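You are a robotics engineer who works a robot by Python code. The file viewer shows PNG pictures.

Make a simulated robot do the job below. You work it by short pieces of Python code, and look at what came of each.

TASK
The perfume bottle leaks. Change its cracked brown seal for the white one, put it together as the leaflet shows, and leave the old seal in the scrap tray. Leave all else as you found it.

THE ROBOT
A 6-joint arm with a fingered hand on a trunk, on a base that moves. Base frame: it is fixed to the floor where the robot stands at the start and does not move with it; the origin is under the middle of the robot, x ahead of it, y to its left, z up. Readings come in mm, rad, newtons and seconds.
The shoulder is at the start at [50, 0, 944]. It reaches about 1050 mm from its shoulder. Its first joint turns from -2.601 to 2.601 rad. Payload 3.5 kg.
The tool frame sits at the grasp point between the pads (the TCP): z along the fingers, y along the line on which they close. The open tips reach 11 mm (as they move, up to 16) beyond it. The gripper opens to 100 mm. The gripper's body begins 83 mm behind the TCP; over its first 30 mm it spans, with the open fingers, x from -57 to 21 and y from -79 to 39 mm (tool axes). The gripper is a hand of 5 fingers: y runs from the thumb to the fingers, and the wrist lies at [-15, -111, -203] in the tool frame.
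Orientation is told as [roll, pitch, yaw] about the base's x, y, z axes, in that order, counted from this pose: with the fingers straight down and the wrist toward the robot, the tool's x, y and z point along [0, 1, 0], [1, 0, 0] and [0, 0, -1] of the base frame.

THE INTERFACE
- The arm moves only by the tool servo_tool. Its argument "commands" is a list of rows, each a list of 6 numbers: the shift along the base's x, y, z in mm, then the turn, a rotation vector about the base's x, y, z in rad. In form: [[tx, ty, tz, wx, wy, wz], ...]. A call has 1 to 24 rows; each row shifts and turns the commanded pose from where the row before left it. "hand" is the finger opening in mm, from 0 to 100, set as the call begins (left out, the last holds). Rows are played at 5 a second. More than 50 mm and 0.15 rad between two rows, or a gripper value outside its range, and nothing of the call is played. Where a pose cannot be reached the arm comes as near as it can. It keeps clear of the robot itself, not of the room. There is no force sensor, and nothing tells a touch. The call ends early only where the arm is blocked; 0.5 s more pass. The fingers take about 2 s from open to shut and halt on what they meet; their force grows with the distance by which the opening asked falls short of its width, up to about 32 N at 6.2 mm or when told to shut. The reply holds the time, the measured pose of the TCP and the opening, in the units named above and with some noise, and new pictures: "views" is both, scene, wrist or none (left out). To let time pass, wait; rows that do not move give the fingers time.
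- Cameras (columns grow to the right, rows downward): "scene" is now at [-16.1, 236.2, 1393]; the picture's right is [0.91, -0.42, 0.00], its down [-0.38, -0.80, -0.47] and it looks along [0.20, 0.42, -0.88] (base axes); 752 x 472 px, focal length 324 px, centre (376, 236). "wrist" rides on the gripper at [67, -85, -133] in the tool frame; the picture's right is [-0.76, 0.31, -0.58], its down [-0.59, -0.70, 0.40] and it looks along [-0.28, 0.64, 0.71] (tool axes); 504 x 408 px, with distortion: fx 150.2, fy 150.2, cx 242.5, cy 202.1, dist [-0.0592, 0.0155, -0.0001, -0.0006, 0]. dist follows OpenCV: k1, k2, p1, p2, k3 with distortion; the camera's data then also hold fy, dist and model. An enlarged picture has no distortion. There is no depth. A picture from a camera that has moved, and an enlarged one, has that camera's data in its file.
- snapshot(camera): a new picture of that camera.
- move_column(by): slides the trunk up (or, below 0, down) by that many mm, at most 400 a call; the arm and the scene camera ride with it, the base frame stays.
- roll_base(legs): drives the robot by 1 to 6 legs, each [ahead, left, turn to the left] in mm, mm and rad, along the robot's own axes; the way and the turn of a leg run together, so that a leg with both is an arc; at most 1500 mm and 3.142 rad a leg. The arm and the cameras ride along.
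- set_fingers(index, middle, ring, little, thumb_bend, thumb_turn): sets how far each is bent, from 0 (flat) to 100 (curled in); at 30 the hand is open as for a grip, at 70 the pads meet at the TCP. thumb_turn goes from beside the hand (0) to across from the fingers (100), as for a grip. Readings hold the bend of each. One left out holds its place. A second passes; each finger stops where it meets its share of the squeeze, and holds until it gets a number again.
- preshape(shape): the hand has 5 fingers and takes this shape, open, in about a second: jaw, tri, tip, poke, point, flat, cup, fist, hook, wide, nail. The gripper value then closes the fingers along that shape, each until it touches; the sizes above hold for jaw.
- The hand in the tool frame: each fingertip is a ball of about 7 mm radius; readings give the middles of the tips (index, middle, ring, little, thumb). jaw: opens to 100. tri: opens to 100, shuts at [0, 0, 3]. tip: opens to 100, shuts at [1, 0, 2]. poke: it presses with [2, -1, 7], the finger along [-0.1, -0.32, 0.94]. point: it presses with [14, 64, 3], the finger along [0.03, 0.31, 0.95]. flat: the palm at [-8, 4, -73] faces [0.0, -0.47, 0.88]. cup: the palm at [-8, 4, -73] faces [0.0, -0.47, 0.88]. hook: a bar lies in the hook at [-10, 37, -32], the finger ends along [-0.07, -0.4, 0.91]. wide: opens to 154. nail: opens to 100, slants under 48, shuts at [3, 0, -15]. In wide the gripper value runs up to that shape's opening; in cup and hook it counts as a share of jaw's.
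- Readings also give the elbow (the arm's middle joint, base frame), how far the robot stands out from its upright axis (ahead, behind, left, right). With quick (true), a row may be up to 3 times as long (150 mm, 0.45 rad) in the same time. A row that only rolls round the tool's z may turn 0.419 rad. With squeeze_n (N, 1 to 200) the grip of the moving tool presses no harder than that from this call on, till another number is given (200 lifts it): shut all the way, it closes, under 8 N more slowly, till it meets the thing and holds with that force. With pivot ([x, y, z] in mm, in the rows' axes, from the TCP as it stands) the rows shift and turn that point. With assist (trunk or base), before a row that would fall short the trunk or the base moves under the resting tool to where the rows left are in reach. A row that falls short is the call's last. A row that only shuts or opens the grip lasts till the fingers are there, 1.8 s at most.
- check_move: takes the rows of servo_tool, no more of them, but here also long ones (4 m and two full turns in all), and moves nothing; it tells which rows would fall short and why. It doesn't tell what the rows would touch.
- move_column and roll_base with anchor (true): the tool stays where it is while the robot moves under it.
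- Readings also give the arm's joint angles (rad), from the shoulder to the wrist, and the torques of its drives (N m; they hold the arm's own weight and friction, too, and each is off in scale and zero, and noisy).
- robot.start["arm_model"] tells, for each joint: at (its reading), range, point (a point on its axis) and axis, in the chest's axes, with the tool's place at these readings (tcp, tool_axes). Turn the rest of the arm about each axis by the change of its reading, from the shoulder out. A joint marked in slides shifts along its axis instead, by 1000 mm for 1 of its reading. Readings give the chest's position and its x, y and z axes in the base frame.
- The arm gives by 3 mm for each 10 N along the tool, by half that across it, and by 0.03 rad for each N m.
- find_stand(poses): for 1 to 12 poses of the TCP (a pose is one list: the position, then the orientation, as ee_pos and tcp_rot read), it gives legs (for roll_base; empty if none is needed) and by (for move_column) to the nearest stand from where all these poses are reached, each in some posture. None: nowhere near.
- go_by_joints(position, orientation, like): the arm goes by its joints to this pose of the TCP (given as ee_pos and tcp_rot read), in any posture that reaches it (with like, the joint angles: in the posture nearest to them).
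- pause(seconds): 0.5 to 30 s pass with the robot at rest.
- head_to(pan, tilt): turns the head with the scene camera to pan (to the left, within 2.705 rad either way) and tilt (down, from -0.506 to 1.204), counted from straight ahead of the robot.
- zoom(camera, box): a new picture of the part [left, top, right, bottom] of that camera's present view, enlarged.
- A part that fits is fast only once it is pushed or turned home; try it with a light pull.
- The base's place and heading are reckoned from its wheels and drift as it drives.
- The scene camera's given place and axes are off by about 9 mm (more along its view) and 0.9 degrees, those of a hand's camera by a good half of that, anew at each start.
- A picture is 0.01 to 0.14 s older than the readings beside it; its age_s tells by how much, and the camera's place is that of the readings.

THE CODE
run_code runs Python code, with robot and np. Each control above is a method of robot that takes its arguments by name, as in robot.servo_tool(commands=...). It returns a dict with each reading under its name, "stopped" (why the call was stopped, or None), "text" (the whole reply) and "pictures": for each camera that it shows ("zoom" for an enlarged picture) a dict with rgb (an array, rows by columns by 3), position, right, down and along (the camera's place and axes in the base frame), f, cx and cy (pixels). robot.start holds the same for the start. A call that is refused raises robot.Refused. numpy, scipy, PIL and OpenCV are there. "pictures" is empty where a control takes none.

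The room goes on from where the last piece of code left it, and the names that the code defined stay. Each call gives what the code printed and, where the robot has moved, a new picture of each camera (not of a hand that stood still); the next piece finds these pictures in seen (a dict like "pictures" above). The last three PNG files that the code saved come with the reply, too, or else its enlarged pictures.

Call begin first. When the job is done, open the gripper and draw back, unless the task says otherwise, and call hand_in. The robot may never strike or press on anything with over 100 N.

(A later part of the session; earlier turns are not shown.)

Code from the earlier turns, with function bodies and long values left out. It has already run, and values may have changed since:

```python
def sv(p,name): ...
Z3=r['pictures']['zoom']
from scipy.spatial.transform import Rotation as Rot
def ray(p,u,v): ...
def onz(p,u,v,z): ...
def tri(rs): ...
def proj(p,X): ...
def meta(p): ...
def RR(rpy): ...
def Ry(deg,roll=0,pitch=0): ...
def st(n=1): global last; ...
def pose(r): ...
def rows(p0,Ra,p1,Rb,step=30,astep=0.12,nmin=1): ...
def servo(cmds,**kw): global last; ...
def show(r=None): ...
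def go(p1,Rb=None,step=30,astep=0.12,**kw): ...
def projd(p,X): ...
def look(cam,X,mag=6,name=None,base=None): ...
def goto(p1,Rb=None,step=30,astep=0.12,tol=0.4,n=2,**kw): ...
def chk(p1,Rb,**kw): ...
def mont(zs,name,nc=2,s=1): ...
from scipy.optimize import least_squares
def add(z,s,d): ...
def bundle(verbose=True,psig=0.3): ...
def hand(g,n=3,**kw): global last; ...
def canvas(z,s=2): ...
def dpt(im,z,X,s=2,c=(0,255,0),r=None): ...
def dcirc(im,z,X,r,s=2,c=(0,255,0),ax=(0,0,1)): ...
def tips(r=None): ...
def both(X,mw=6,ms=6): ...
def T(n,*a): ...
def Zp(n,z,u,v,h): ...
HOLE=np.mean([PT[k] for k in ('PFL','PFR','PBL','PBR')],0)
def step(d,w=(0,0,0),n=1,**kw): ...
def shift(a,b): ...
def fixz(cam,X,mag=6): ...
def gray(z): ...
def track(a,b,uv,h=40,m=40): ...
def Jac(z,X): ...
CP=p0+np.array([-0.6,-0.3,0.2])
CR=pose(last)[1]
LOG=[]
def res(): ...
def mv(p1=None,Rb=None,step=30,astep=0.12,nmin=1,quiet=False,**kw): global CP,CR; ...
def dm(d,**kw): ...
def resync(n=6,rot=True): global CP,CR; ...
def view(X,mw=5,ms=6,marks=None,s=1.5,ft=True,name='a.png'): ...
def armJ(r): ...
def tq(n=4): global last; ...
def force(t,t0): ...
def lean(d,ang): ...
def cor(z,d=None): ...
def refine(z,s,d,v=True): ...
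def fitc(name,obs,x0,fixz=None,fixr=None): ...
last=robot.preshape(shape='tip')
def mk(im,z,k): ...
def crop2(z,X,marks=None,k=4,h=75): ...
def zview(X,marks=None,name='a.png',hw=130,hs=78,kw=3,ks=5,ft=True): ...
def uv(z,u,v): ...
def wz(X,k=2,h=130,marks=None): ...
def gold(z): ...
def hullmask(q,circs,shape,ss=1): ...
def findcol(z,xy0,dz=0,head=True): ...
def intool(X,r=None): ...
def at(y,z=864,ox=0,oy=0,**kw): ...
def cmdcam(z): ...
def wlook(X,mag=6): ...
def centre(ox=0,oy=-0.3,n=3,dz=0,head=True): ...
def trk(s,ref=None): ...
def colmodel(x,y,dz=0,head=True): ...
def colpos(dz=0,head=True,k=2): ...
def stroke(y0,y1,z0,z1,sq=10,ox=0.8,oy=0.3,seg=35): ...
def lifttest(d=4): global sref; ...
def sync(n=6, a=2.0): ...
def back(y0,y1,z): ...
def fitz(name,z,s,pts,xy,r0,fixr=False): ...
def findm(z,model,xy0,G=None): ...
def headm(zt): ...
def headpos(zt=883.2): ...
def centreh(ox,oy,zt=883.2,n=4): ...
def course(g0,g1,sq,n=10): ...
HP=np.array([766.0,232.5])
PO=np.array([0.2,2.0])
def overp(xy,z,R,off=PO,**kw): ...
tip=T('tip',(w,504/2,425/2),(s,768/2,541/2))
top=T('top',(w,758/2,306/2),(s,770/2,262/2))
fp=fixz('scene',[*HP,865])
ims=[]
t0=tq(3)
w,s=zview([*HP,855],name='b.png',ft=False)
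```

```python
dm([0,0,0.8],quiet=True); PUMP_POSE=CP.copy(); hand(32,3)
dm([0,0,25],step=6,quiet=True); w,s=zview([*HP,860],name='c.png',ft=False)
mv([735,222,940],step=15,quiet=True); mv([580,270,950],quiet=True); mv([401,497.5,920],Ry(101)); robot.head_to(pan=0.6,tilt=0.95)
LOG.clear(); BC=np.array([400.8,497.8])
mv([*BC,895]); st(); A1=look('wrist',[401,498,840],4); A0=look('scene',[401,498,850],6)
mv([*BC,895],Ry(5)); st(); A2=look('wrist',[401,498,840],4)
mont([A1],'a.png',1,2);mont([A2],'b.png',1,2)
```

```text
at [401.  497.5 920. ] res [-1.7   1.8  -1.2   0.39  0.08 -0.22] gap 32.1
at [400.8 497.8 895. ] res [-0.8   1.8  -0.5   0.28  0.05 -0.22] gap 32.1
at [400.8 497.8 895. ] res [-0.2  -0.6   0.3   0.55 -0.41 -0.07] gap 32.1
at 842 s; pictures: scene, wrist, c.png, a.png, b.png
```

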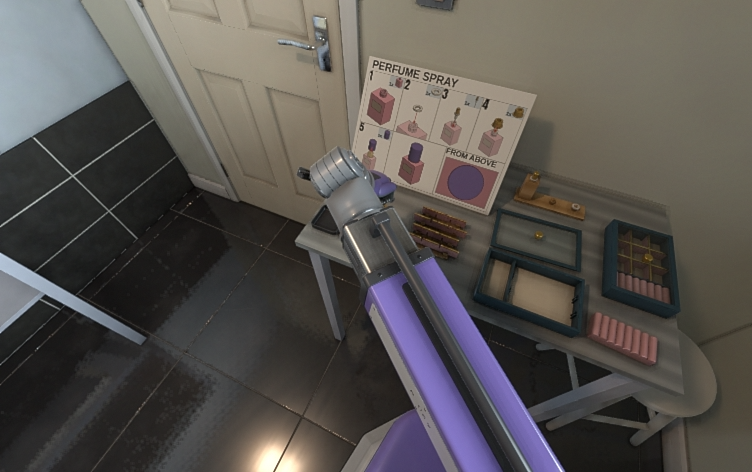

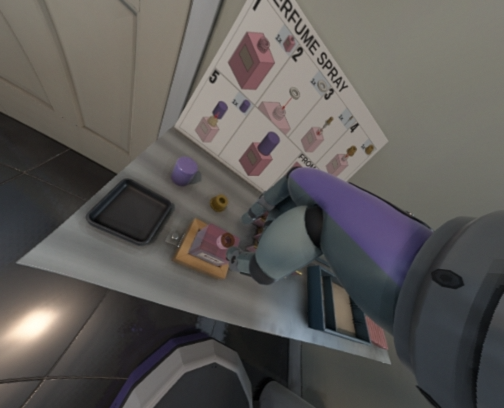

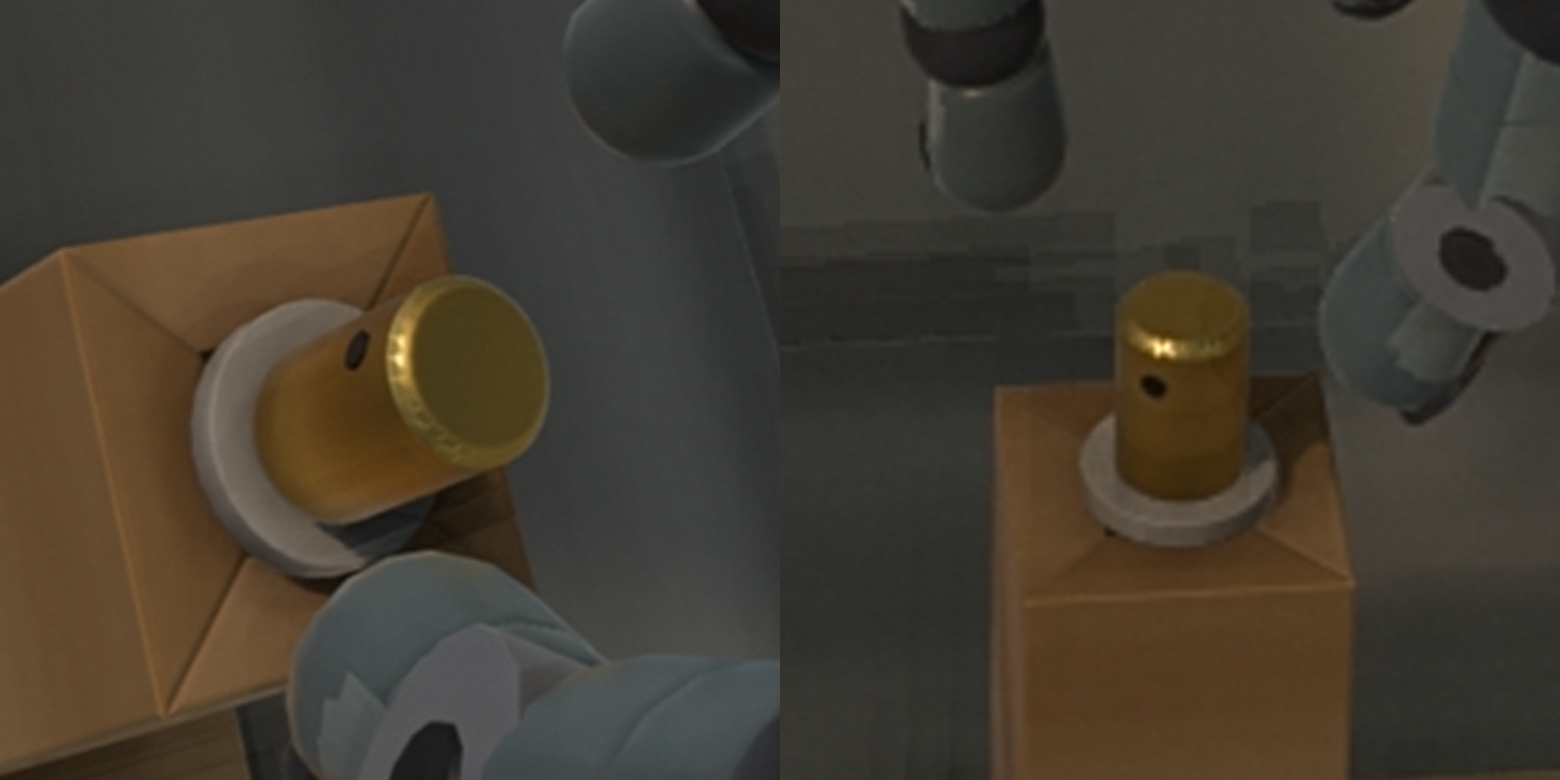

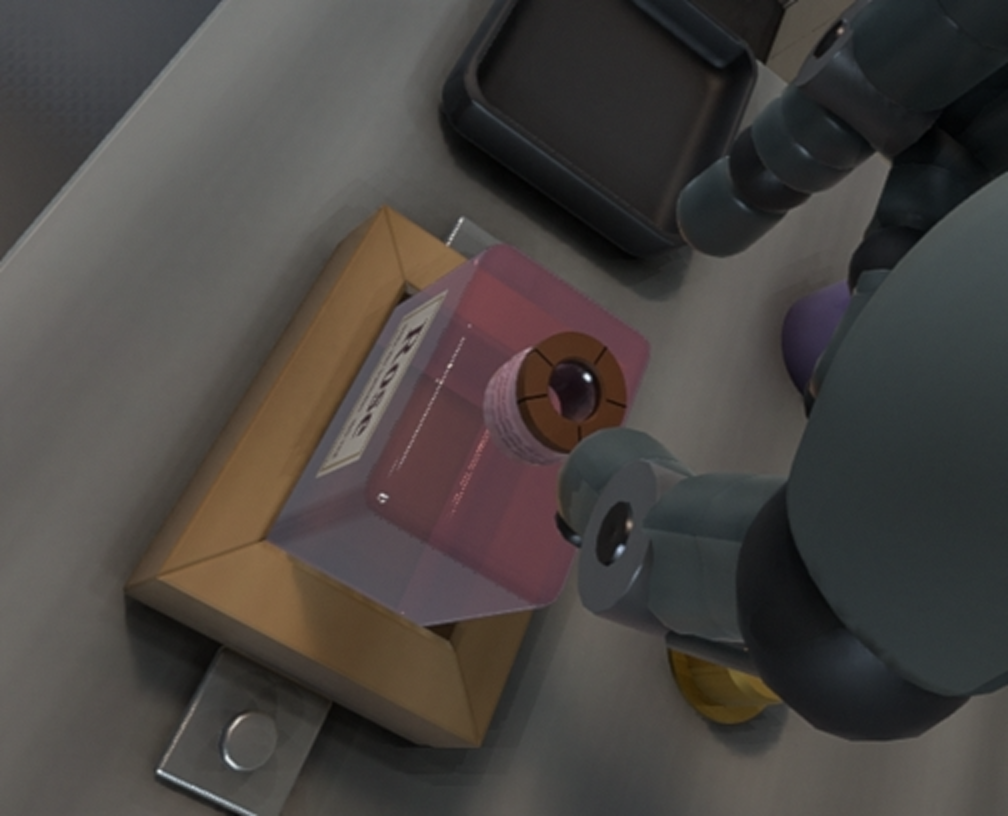

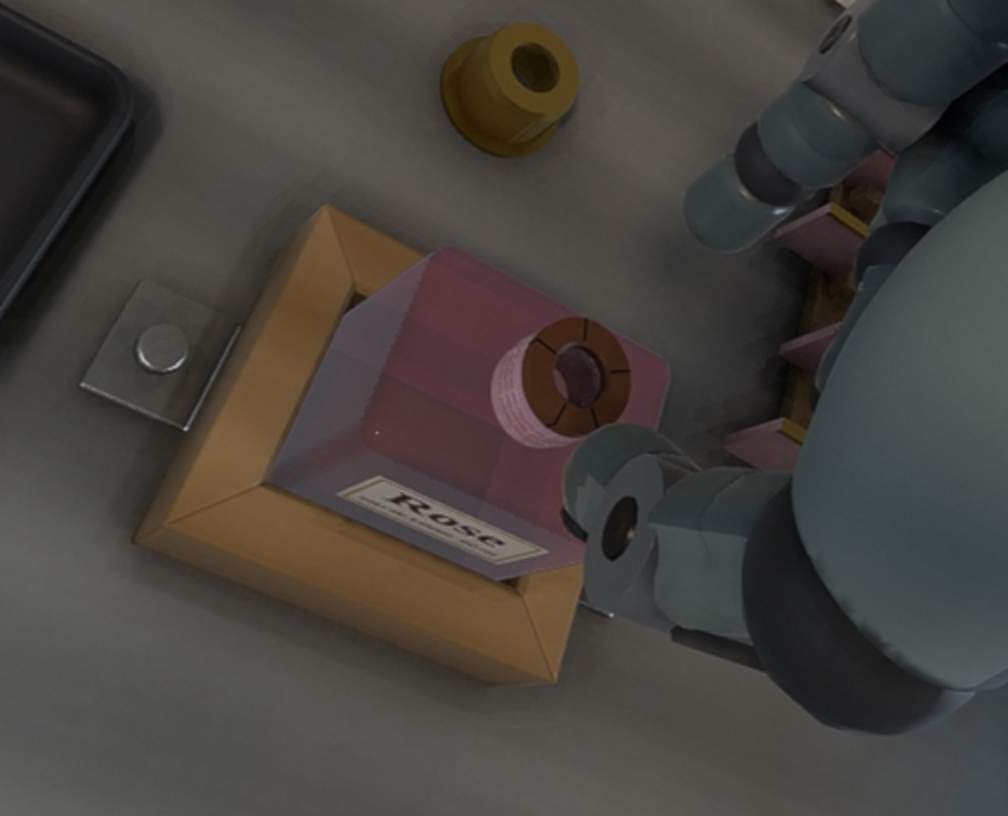

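```python
refine(A1,2,dict(FL=(386,206),FR=(153,578),BR=(479,746),sR=(251,741),pRf=(157,773),pLf=(463,218),iFR=(264,539),iFL=(405,280)))
refine(A2,2,dict(BL=(328,204),FL=(167,524),FR=(557,681),sL=(163,348),pLf=(81,385),pLb=(143,281),iFL=(264,484),iBL=(355,286),iFR=(522,592)))
so=fitc('seal',[(A1,2,[(523,390),(535,350),(572,332),(610,348),(628,392),(535,430),(565,447)]),(A2,2,[(526,375),(540,337),(580,316),(615,335),(631,377),(620,412),(580,434),(545,418)])],[402,498,861,9])
si=fitc('hole',[(A1,2,[(548,388),(573,361),(601,390),(577,421)]),(A2,2,[(553,372),(577,343),(606,375),(581,408)])],[402,498,861,5])
hand(38,2)
for y in (30,55,80,101): mv([*BC,895],Ry(y),quiet=True)
PO=np.array([0.2,1.7])
for z in (888,882,876,871): overp(so[:2],z,Ry(101),PO,quiet=True)
resync(10); overp(so[:2],864.6,Ry(101),PO,step=3)
def mk(im,z,k): dcirc(im,z,so[:3],9.6,k)
w,s=zview(so[:3],mk)
```

```text
fix [0.   0.4  2.19] [ 0.   -0.06  0.  ] rms 0.9411443587862083
fix [-1.28  0.99  0.17] [-0.14 -0.03  0.14] rms 0.4964752751281314
seal [401.64 498.53 861.15   9.65] rms 0.28
hole [401.52 498.39 860.88   4.98] rms 0.18
resync [-0.85  0.1   0.    0.2  -0.06 -0.06]
at [402.16 496.9  864.6 ] res [-0.26 -0.5   1.4   0.03  0.12 -0.27] gap 36.7
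at 851 s; pictures: scene, wrist, a.png
```

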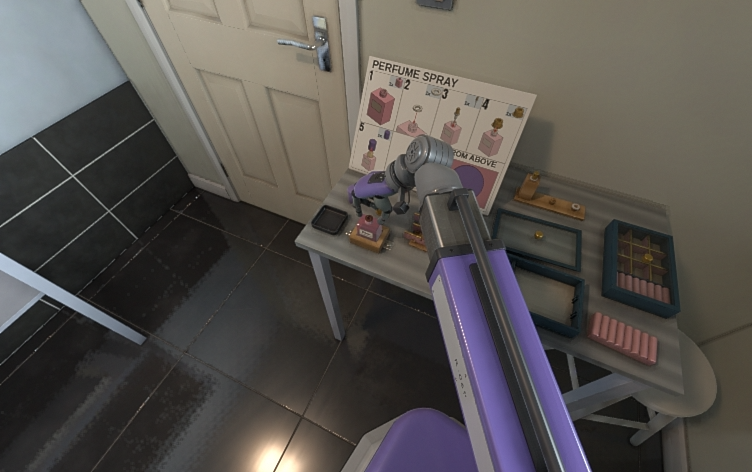

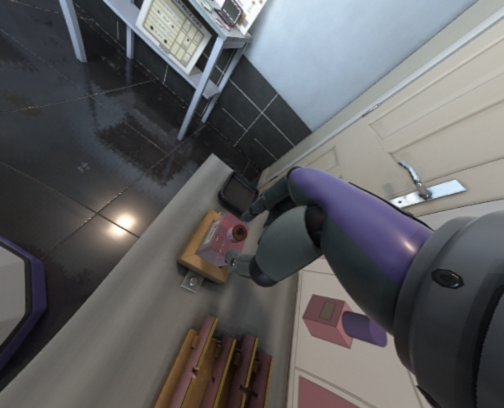

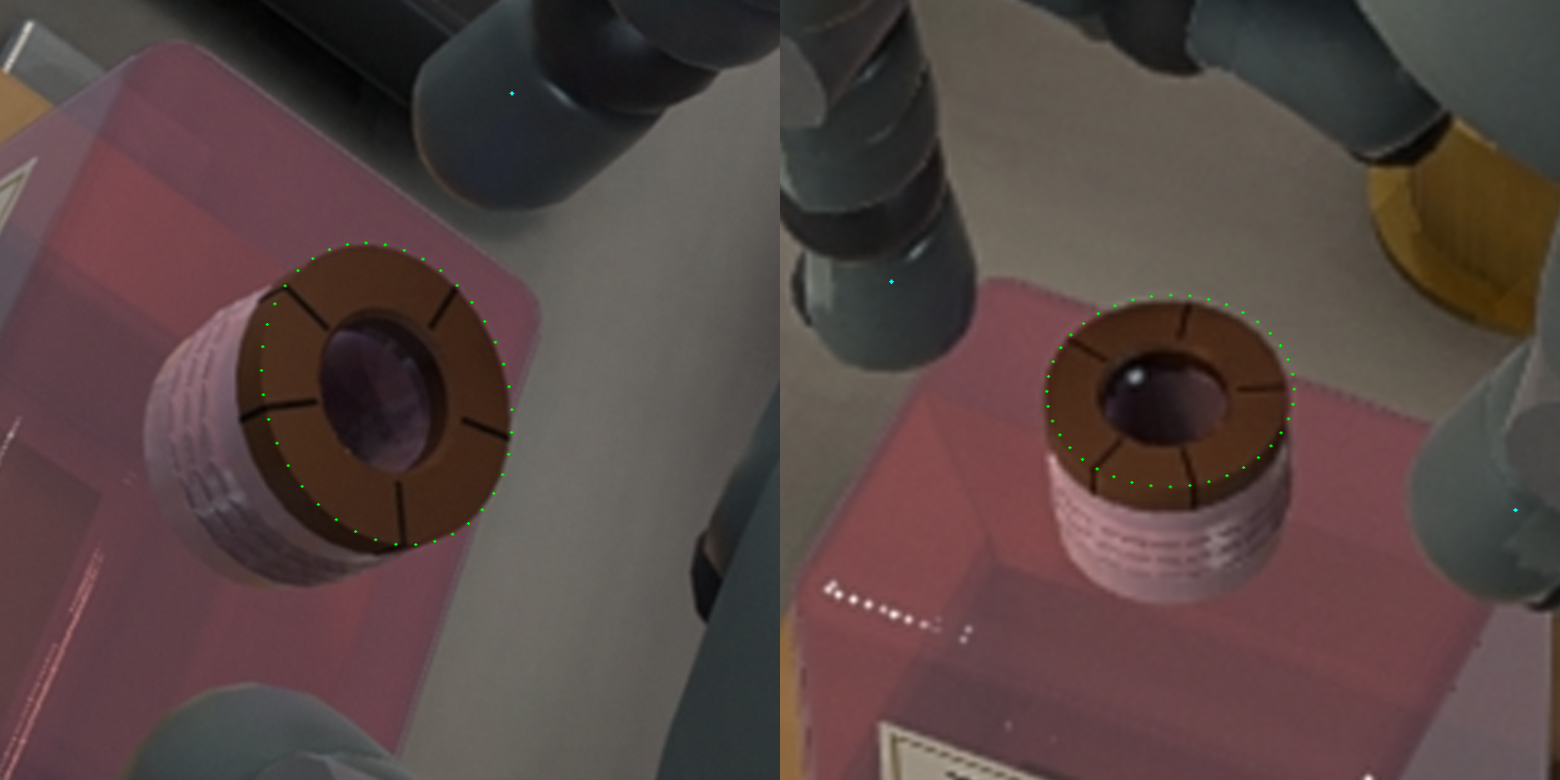

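```python
dm(CR[:,1]*0.7+[0,0,-1.5]); 
hand(30,2,squeeze_n=10)
w,s=zview(so[:3],mk,name='a.png')
hand(18,2); hand(18,3); print(last['finger_gap'],last['fingertips'])
w,s=zview(so[:3],mk,name='b.png')
```

```text
at [402.02 497.59 863.1 ] res [-0.12  1.01 -0.5   0.17  0.03 -0.1 ] gap 36.7
14.8 [[1.4, 13.5, 2.9], [-8.5, -12.7, -35.1], [-23.9, -16.7, -43.6], [-33.2, -17.5, -50.4], [0.4, -16.0, 2.5]]
at 856 s; pictures: scene, wrist, a.png, b.png
```

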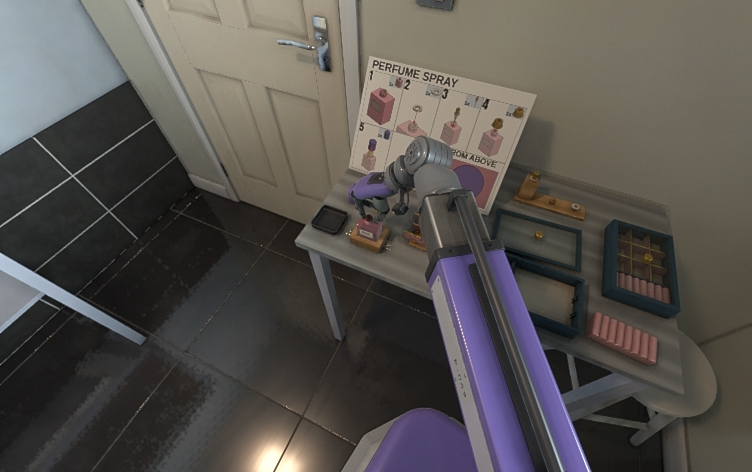

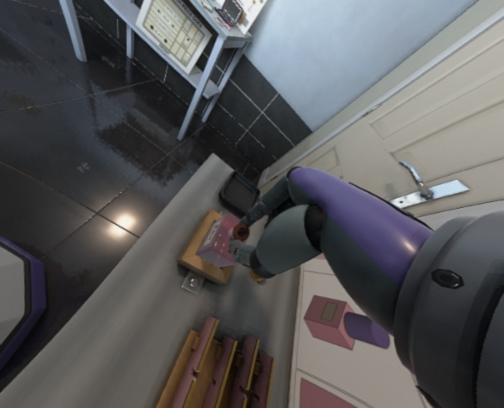

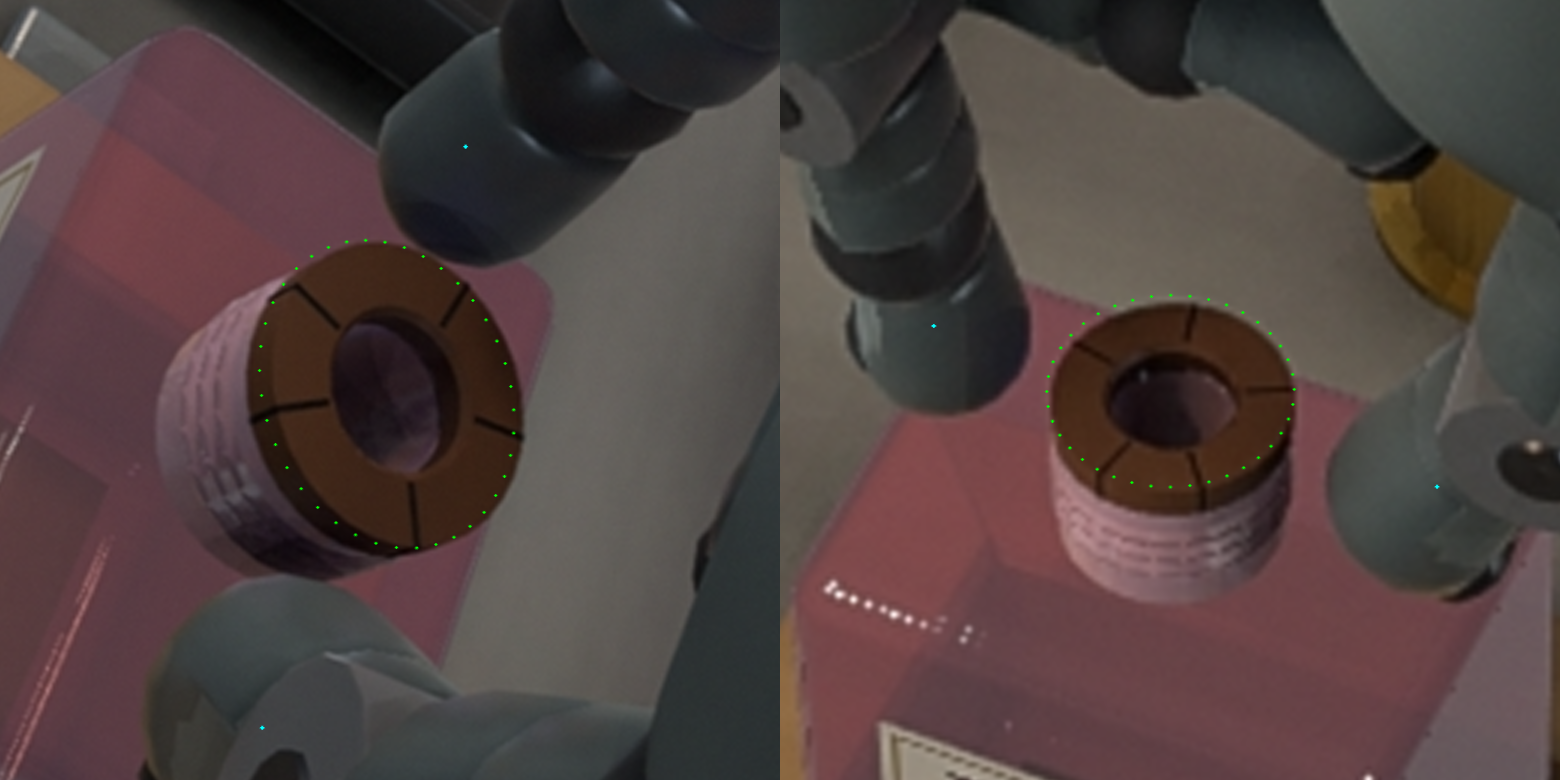

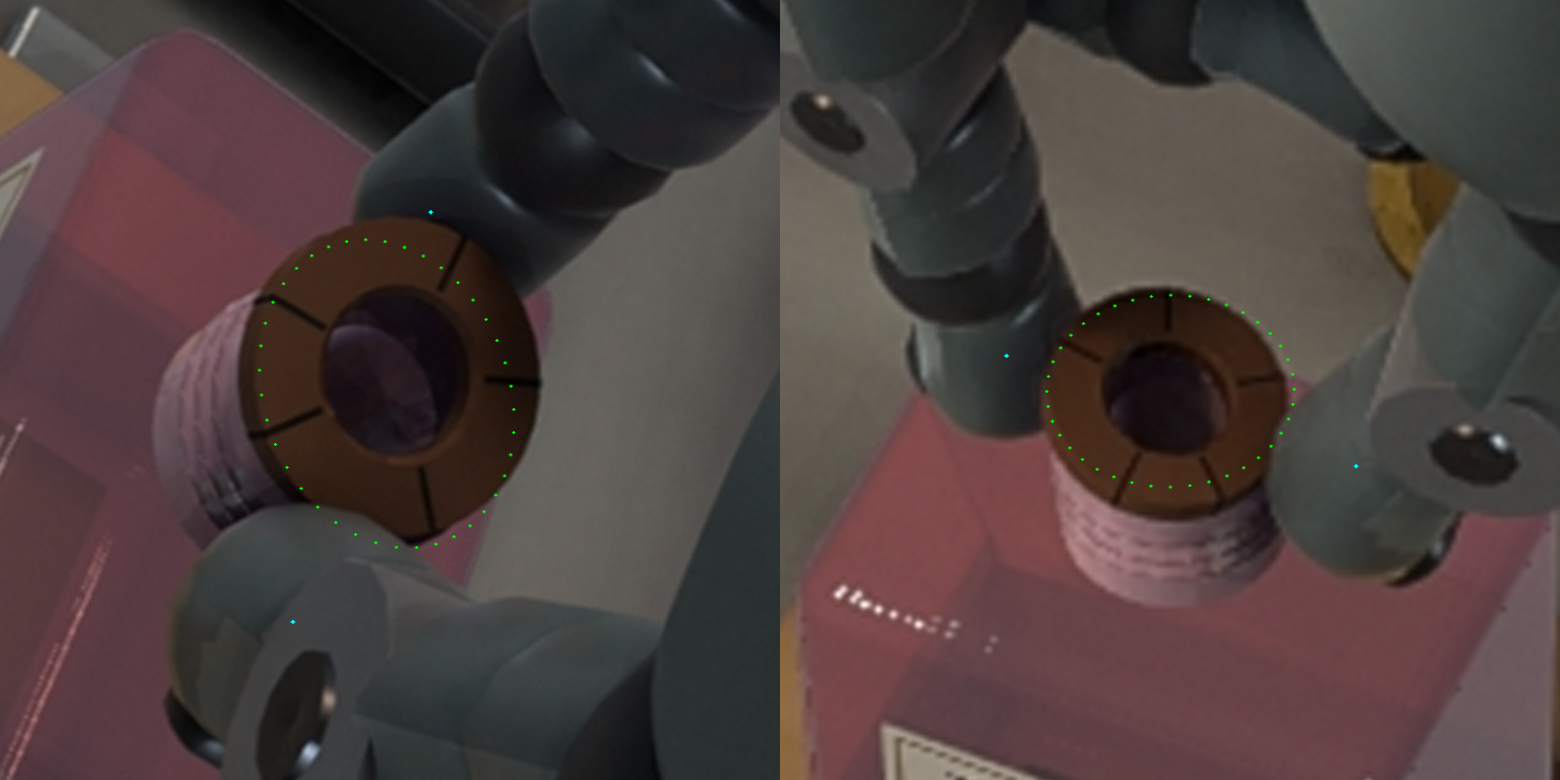

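```python
def fitring(obs,c0,v=True):
    # obs: list of (view, radius, depth below top, [(u,v) pixel of the view])
    def f(x):
        n=np.array([x[3],x[4],1.]);n/=np.linalg.norm(n);e=[]
        for z,r,dp,pts in obs:
            q=cor(z); c=x[:3]-n*dp
            for u,v_ in pts:
                o,d=ray(q,u,v_); P=o+d*((c-o)@n)/(d@n); e.append(np.linalg.norm(P-c)-r)
        return np.r_[e,(x[2]-c0[2])*0.05]
    o=least_squares(f,np.r_[c0,0,0]); n=np.array([o.x[3],o.x[4],1.]);n/=np.linalg.norm(n)
    if v: print('centre',o.x[:3],'tool',CR.T@(o.x[:3]-CP),'tilt toward tool x,y (deg)',np.degrees(np.arcsin((CR.T@n)[:2])),'rms',np.sqrt(np.mean(o.fun**2)).round(2))
    return o.x[:3],n
def U(z,pts): return [uv(z,*p)[1:] for p in pts]
fitring([(w,9.6,0,U(w,[(268,298),(465,236),(540,383),(431,530),(266,432),(330,235),(400,216),(520,290),(520,465)])),
         (s,9.6,0,U(s,[(1062,343),(1168,291),(1284,379),(1220,495),(1120,489),(1047,400),(1240,315),(1100,305)]))],so[:3])
dm([0,0,8],step=2); print(last['finger_gap'],last['fingertips'])
w,s=zview(so[:3]+[0,0,5],name='a.png')
```

```text
centre [400.56 498.07 862.83] tool [1.34 0.75 0.27] tilt toward tool x,y (deg) [  3.45 -18.57] rms 0.56
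at [402.02 497.59 871.1 ] res [ 0.58 -0.29 -0.6   0.17  0.03 -0.1 ] gap 15.7
15.7 [[1.4, 14.9, 3.3], [-8.5, -12.7, -35.1], [-23.9, -16.7, -43.6], [-33.4, -16.3, -51.4], [0.4, -16.0, 2.5]]
at 857 s; pictures: scene, wrist, a.png
```

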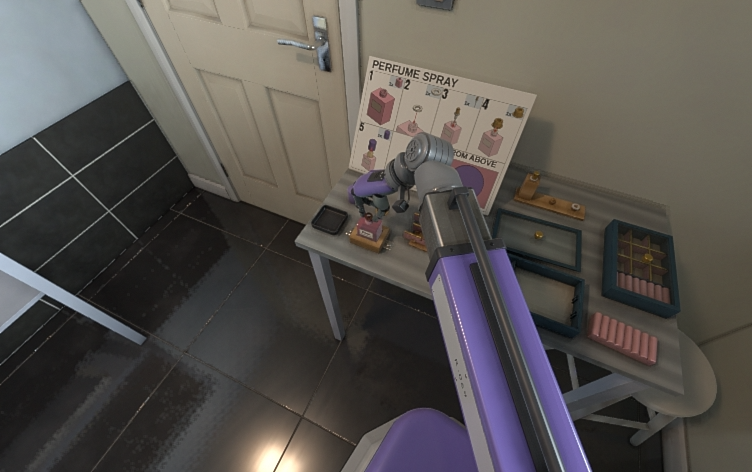

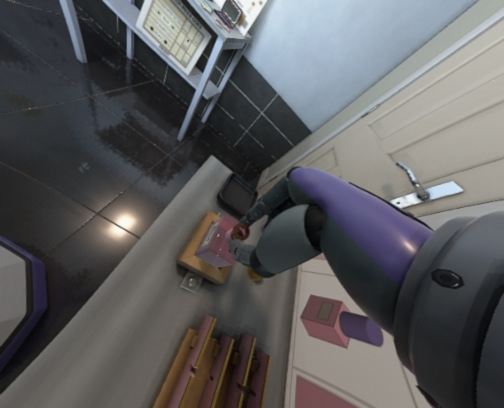

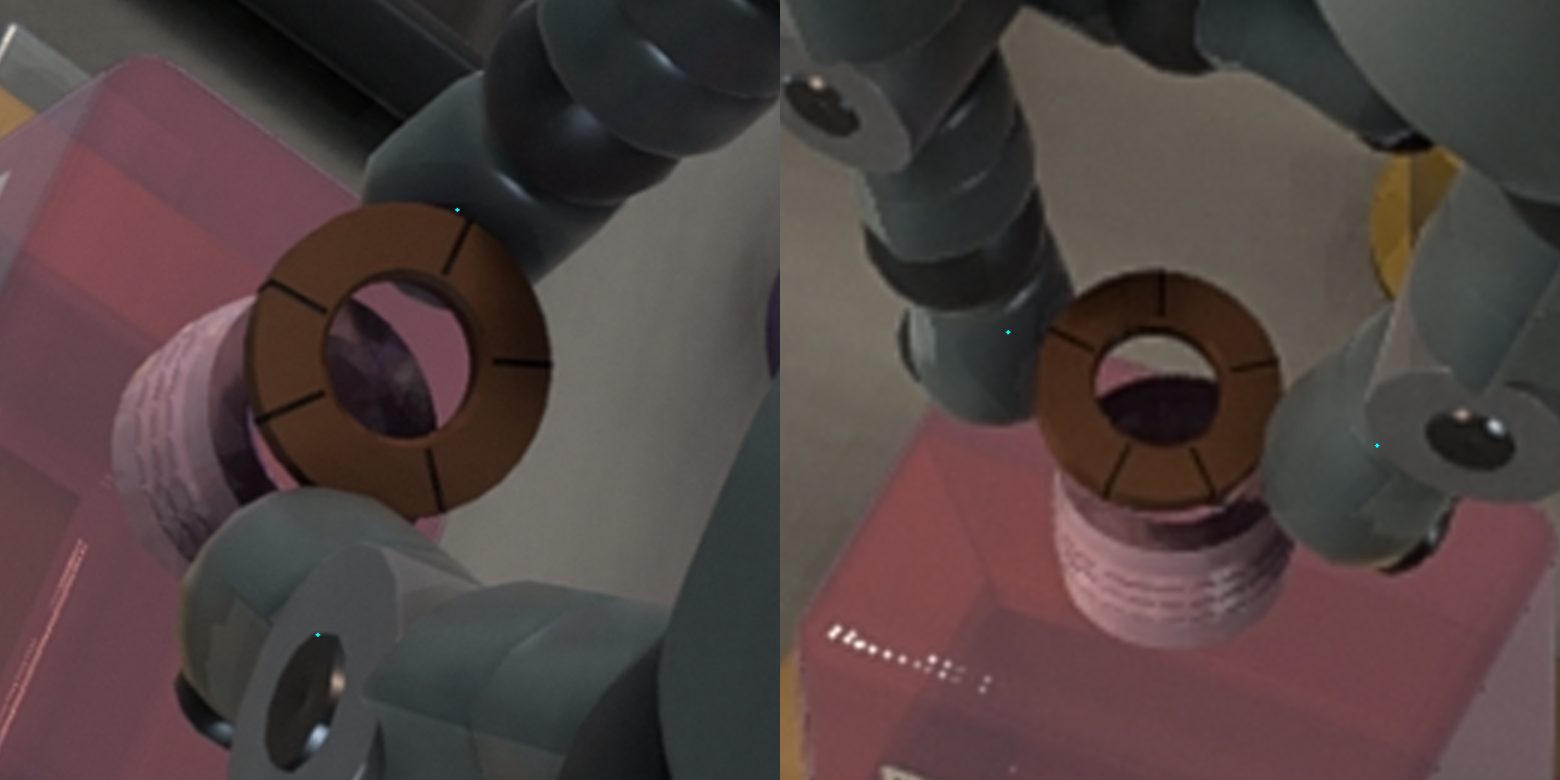

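```python
TR=Zp('tray',Z3,192,272,793)[:2]
dm([0,0,8],step=8,quiet=True); mv([*TR,879],step=25); mv([*TR,797],step=20)
print(last['finger_gap'],last['fingertips'])
w,s=view([*TR,790],4,6,s=1.2)
```

```text
tray [387.74 614.88 793.  ]
at [387.74 614.88 879.  ] res [-0.24  1.12  0.9  -0.1  -0.08 -0.04] gap 15.7
at [387.74 614.88 797.  ] res [ 1.06 -1.58 -0.9   0.02  0.18 -0.22] gap 15.7
15.7 [[1.4, 14.9, 3.3], [-8.5, -12.7, -35.1], [-23.9, -16.7, -43.6], [-33.4, -16.3, -51.4], [0.4, -16.0, 2.5]]
at 860 s; pictures: scene, wrist, a.png
```

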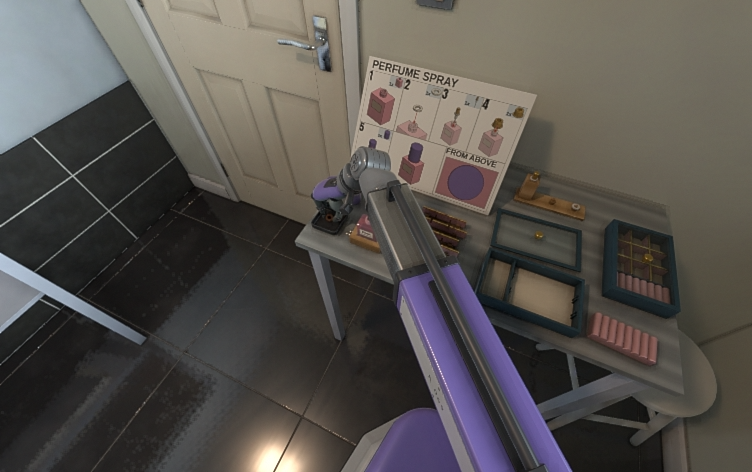

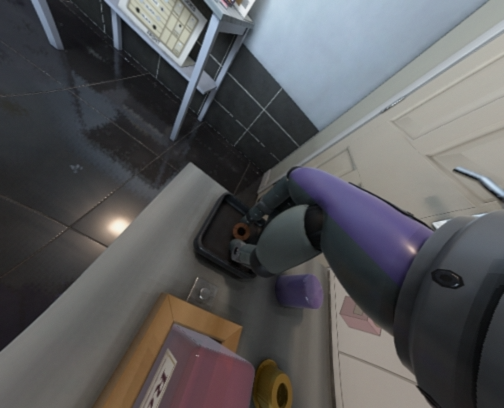

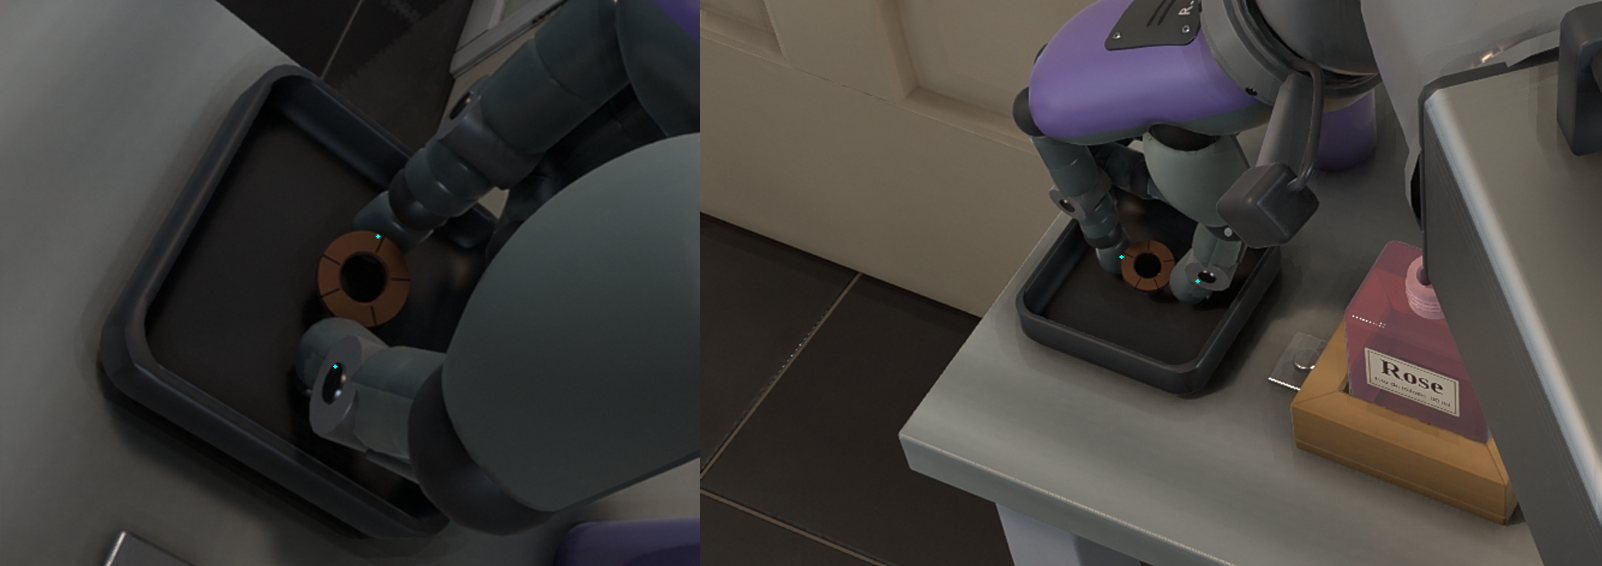

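```python
w,s=zview(CP-[0,0,2],name='a.png'); WT=(w,s,CP.copy(),CR.copy())
t0=tq(3)
for i in range(5):
    dm([0,0,-1.2],quiet=True); F=force(tq(2),t0); print(CP[2],F[:3])
    if F[2]<-1.3: break
dm([0,0,0.8],quiet=True)
hand(28,3); dm([0,0,30],step=8)
w,s=view([*TR,785],4,6,s=1.2,name='b.png')
```

```text
795.8 [ 0.    0.98 -2.76]
at [387.74 614.88 826.6 ] res [ 0.66  0.82 -0.1   0.05  0.07 -0.22] gap 31.8
at 865 s; pictures: scene, wrist, a.png, b.png
```

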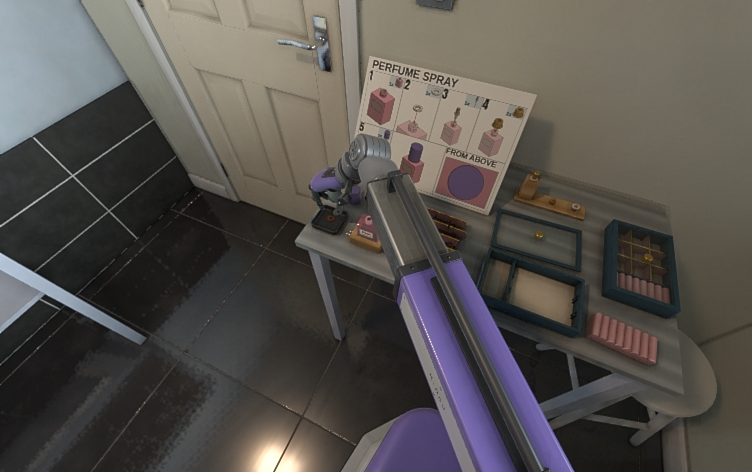

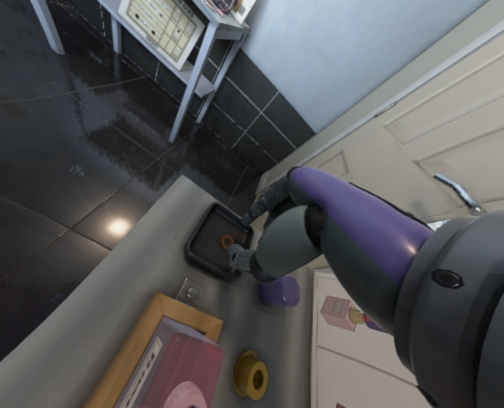

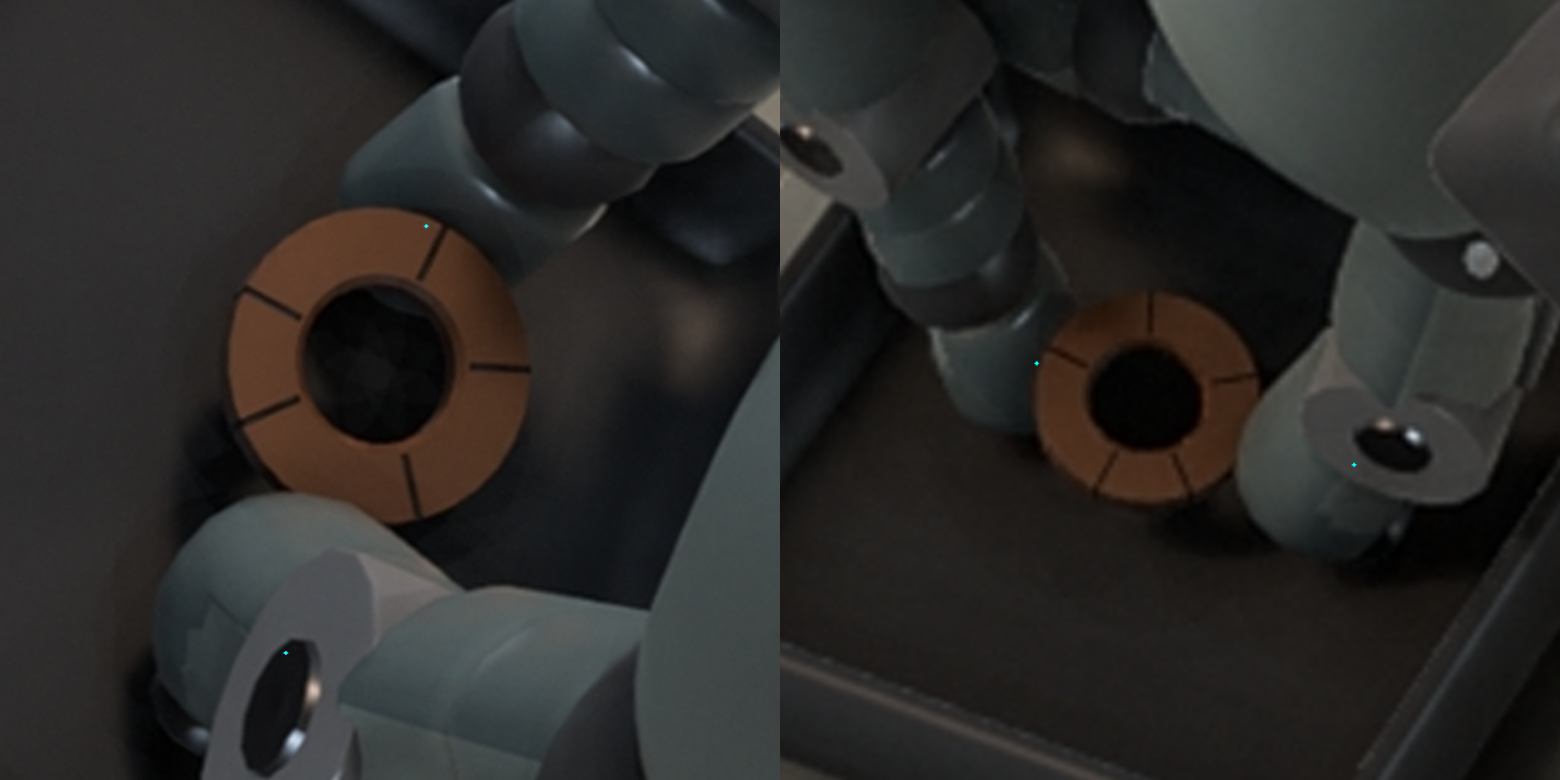

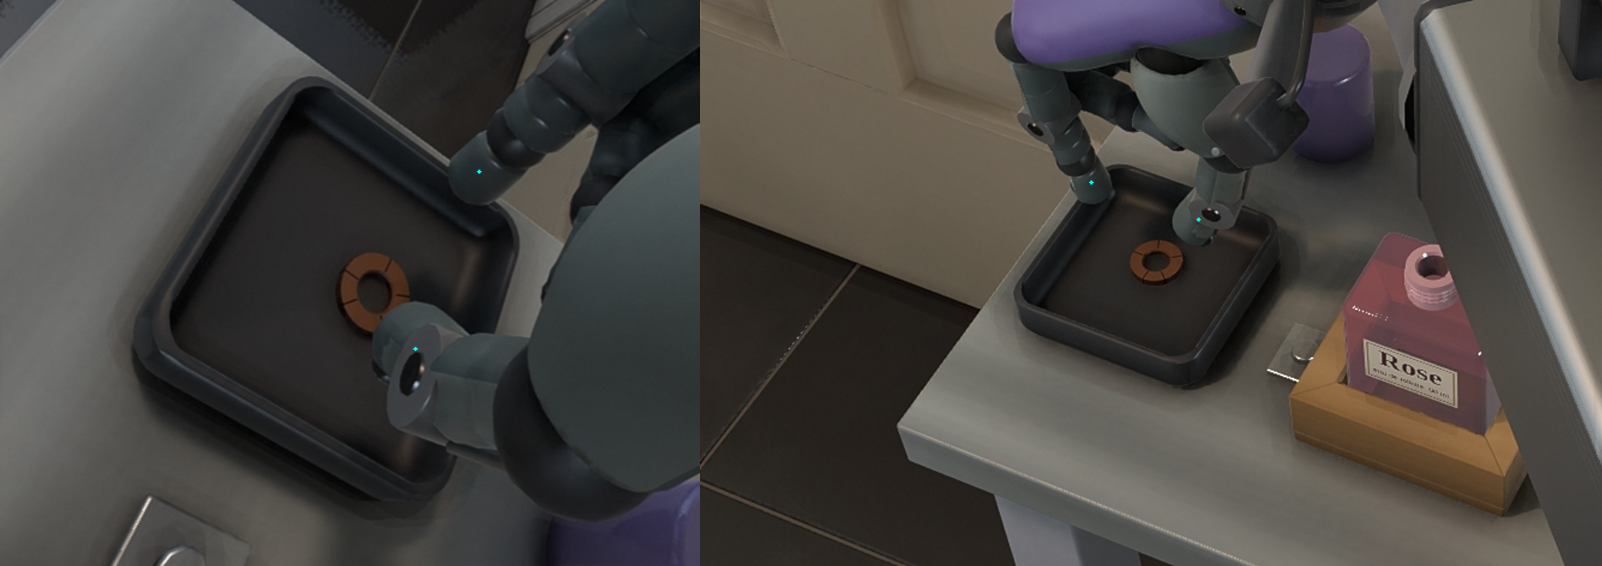

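```python
flat=[(535,349),(607,347),(626,406),(580,440),(520,400),(553,366),(595,365),(606,399),(579,427),(546,396)]
PL=np.array([onz(cor(A1),u/2,v/2,861.1)-so[:3] for u,v in flat]); PL[:,2]=0
ang=np.arctan2(PL[:5,1]+PL[5:,1],PL[:5,0]+PL[5:,0]); print(np.degrees(ang))
PL=np.r_[9.5*np.c_[np.cos(ang),np.sin(ang),0*ang],5.6*np.c_[np.cos(ang),np.sin(ang),0*ang]]
w_,s_,cp_,cr_=WT
pw=U(w_,[(245,288),(447,227),(530,369),(419,516),(238,424),(301,317),(420,279),(470,366),(405,454),(298,399)])
ps=U(s_,[(1045,349),(1151,293),(1256,377),(1191,492),(1096,494),(1087,367),(1150,333),(1212,383),(1174,454),(1115,453)])
def f(x):
    X=PL@Rot.from_rotvec(x[3:6]).as_matrix().T+x[:3]
    return np.r_[np.ravel([proj(cor(w_),a)-b for a,b in zip(X,pw)]),np.ravel([proj(cor(s_),a)+x[6:8]-b for a,b in zip(X,ps)]),x[6:8]*0.2]
for x0 in ([0.3,0,0],[-0.3,0,0],[0,0.3,0],[0,-0.3,0]):
    o=least_squares(f,np.r_[cp_,x0,0,0]); n=Rot.from_rotvec(o.x[3:6]).as_matrix()[:,2]
    print(cr_.T@(o.x[:3]-cp_),np.degrees(np.arcsin((cr_.T@n)[:2])),o.x[6:],np.sqrt(np.mean(o.fun**2)))
k=1.2*472/408
T('seal in tray',(w,374/k,290/k),(s,(1156-700)/1.2,260/1.2))
print(cr_.T@(T('index',uv(w_,437,212),uv(s_,1018,355))-cp_),cr_.T@(T('thumb',uv(w_,290,625),uv(s_,1325,470))-cp_))
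```

```text
[ 178.79   88.9    26.39  -49.76 -130.21]
[ 6.34 -5.02 -7.7 ] [ 37.17 -48.05] [-4.85  1.66] 9.158148653801305
[ 6.34 -5.02 -7.7 ] [ 37.17 -48.05] [-4.85  1.66] 9.158148658634266
[ 6.34 -5.02 -7.7 ] [ 37.17 -48.05] [-4.85  1.66] 9.158148649688105
[ 6.34 -5.02 -7.7 ] [ 37.17 -48.05] [-4.85  1.66] 9.1581486521692
seal in tray [391.59 617.5  786.28] [0. 0.]
index [385.52 630.91 790.72] [0.1 0.1]
thumb [393.83 603.63 785.87] [0.1 0.1]
[-0.87 16.17  6.28] [ -3.83 -12.2   11.13]
at 865 s; pictures: none, as the robot has not moved
```

```python
ps=[ps[i] for i in (4,0,1,2,3,9,5,6,7,8)]
for x0 in ([0.3,0,0],[-0.3,0,0],[0,0.3,0],[0,-0.3,0]):
    o=least_squares(f,np.r_[cp_,x0,0,0]); n=Rot.from_rotvec(o.x[3:6]).as_matrix()[:,2]
    print(cr_.T@(o.x[:3]-cp_),np.degrees(np.arcsin((cr_.T@n)[:2])),o.x[6:],np.sqrt(np.mean(o.fun**2)))
```

```text
[ 3.05 -0.94 -1.44] [ 15.95 -15.9 ] [-2.04  0.75] 0.43856483293160264
[ 3.05 -0.94 -1.44] [ 15.95 -15.9 ] [-2.04  0.75] 0.4385648329316307
[ 3.05 -0.94 -1.44] [ 15.95 -15.9 ] [-2.04  0.75] 0.43856483293165915
[ 3.05 -0.94 -1.44] [ 15.95 -15.9 ] [-2.04  0.75] 0.4385648329318377
at 865 s; pictures: none, as the robot has not moved
```

```python
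dm([0,0,70],step=15,quiet=True); hand(38,2)
mv([*BC,897],Ry(101)); st(); A1=look('wrist',[401,498,840],4); A0=look('scene',[401,498,850],6)
mont([A1],'c.png',1,2)
mv([480,400,950],Ry(70)); mv([640,170,930],Ry(55)); robot.head_to(pan=0.0,tilt=0.8)
SP=np.array([791.6,106.3]); LOG.clear()
for y in (55,60,65,70,75): print(y,chk([*SP,802],Ry(y)).split('fingertips')[0][:200])
mv([*SP,850],Ry(55),step=20); overp(SP,830,Ry(55),PO)
st(); B1=look('wrist',[*SP,798],5); B0=look('scene',[*SP,810],6)
mont([B1],'a.png',1,2);mont([B0],'b.png',1,2)
```

```text
at [400.8 497.8 897. ] res [-0.6   0.2  -0.5   0.16  0.09 -0.22] gap 40.3
at [480. 400. 950.] res [ 1.1   0.8   1.5   0.26  0.39 -0.1 ] gap 40.3
at [640. 170. 930.] res [ 1.1  -0.5   0.8   0.48  0.08  0.12] gap 40.3
55 every row is in reach

60 every row is in reach

65 every row is in reach

70 every row is in reach

75 every row is in reach

at [791.6 106.3 850. ] res [ 1.2   0.1  -0.5   0.38  0.15  0.12] gap 40.3
at [790.79 104.79 830.  ] res [0.91 0.21 0.   0.38 0.15 0.12] gap 40.3
at 879 s; pictures: scene, wrist, c.png, a.png, b.png
```

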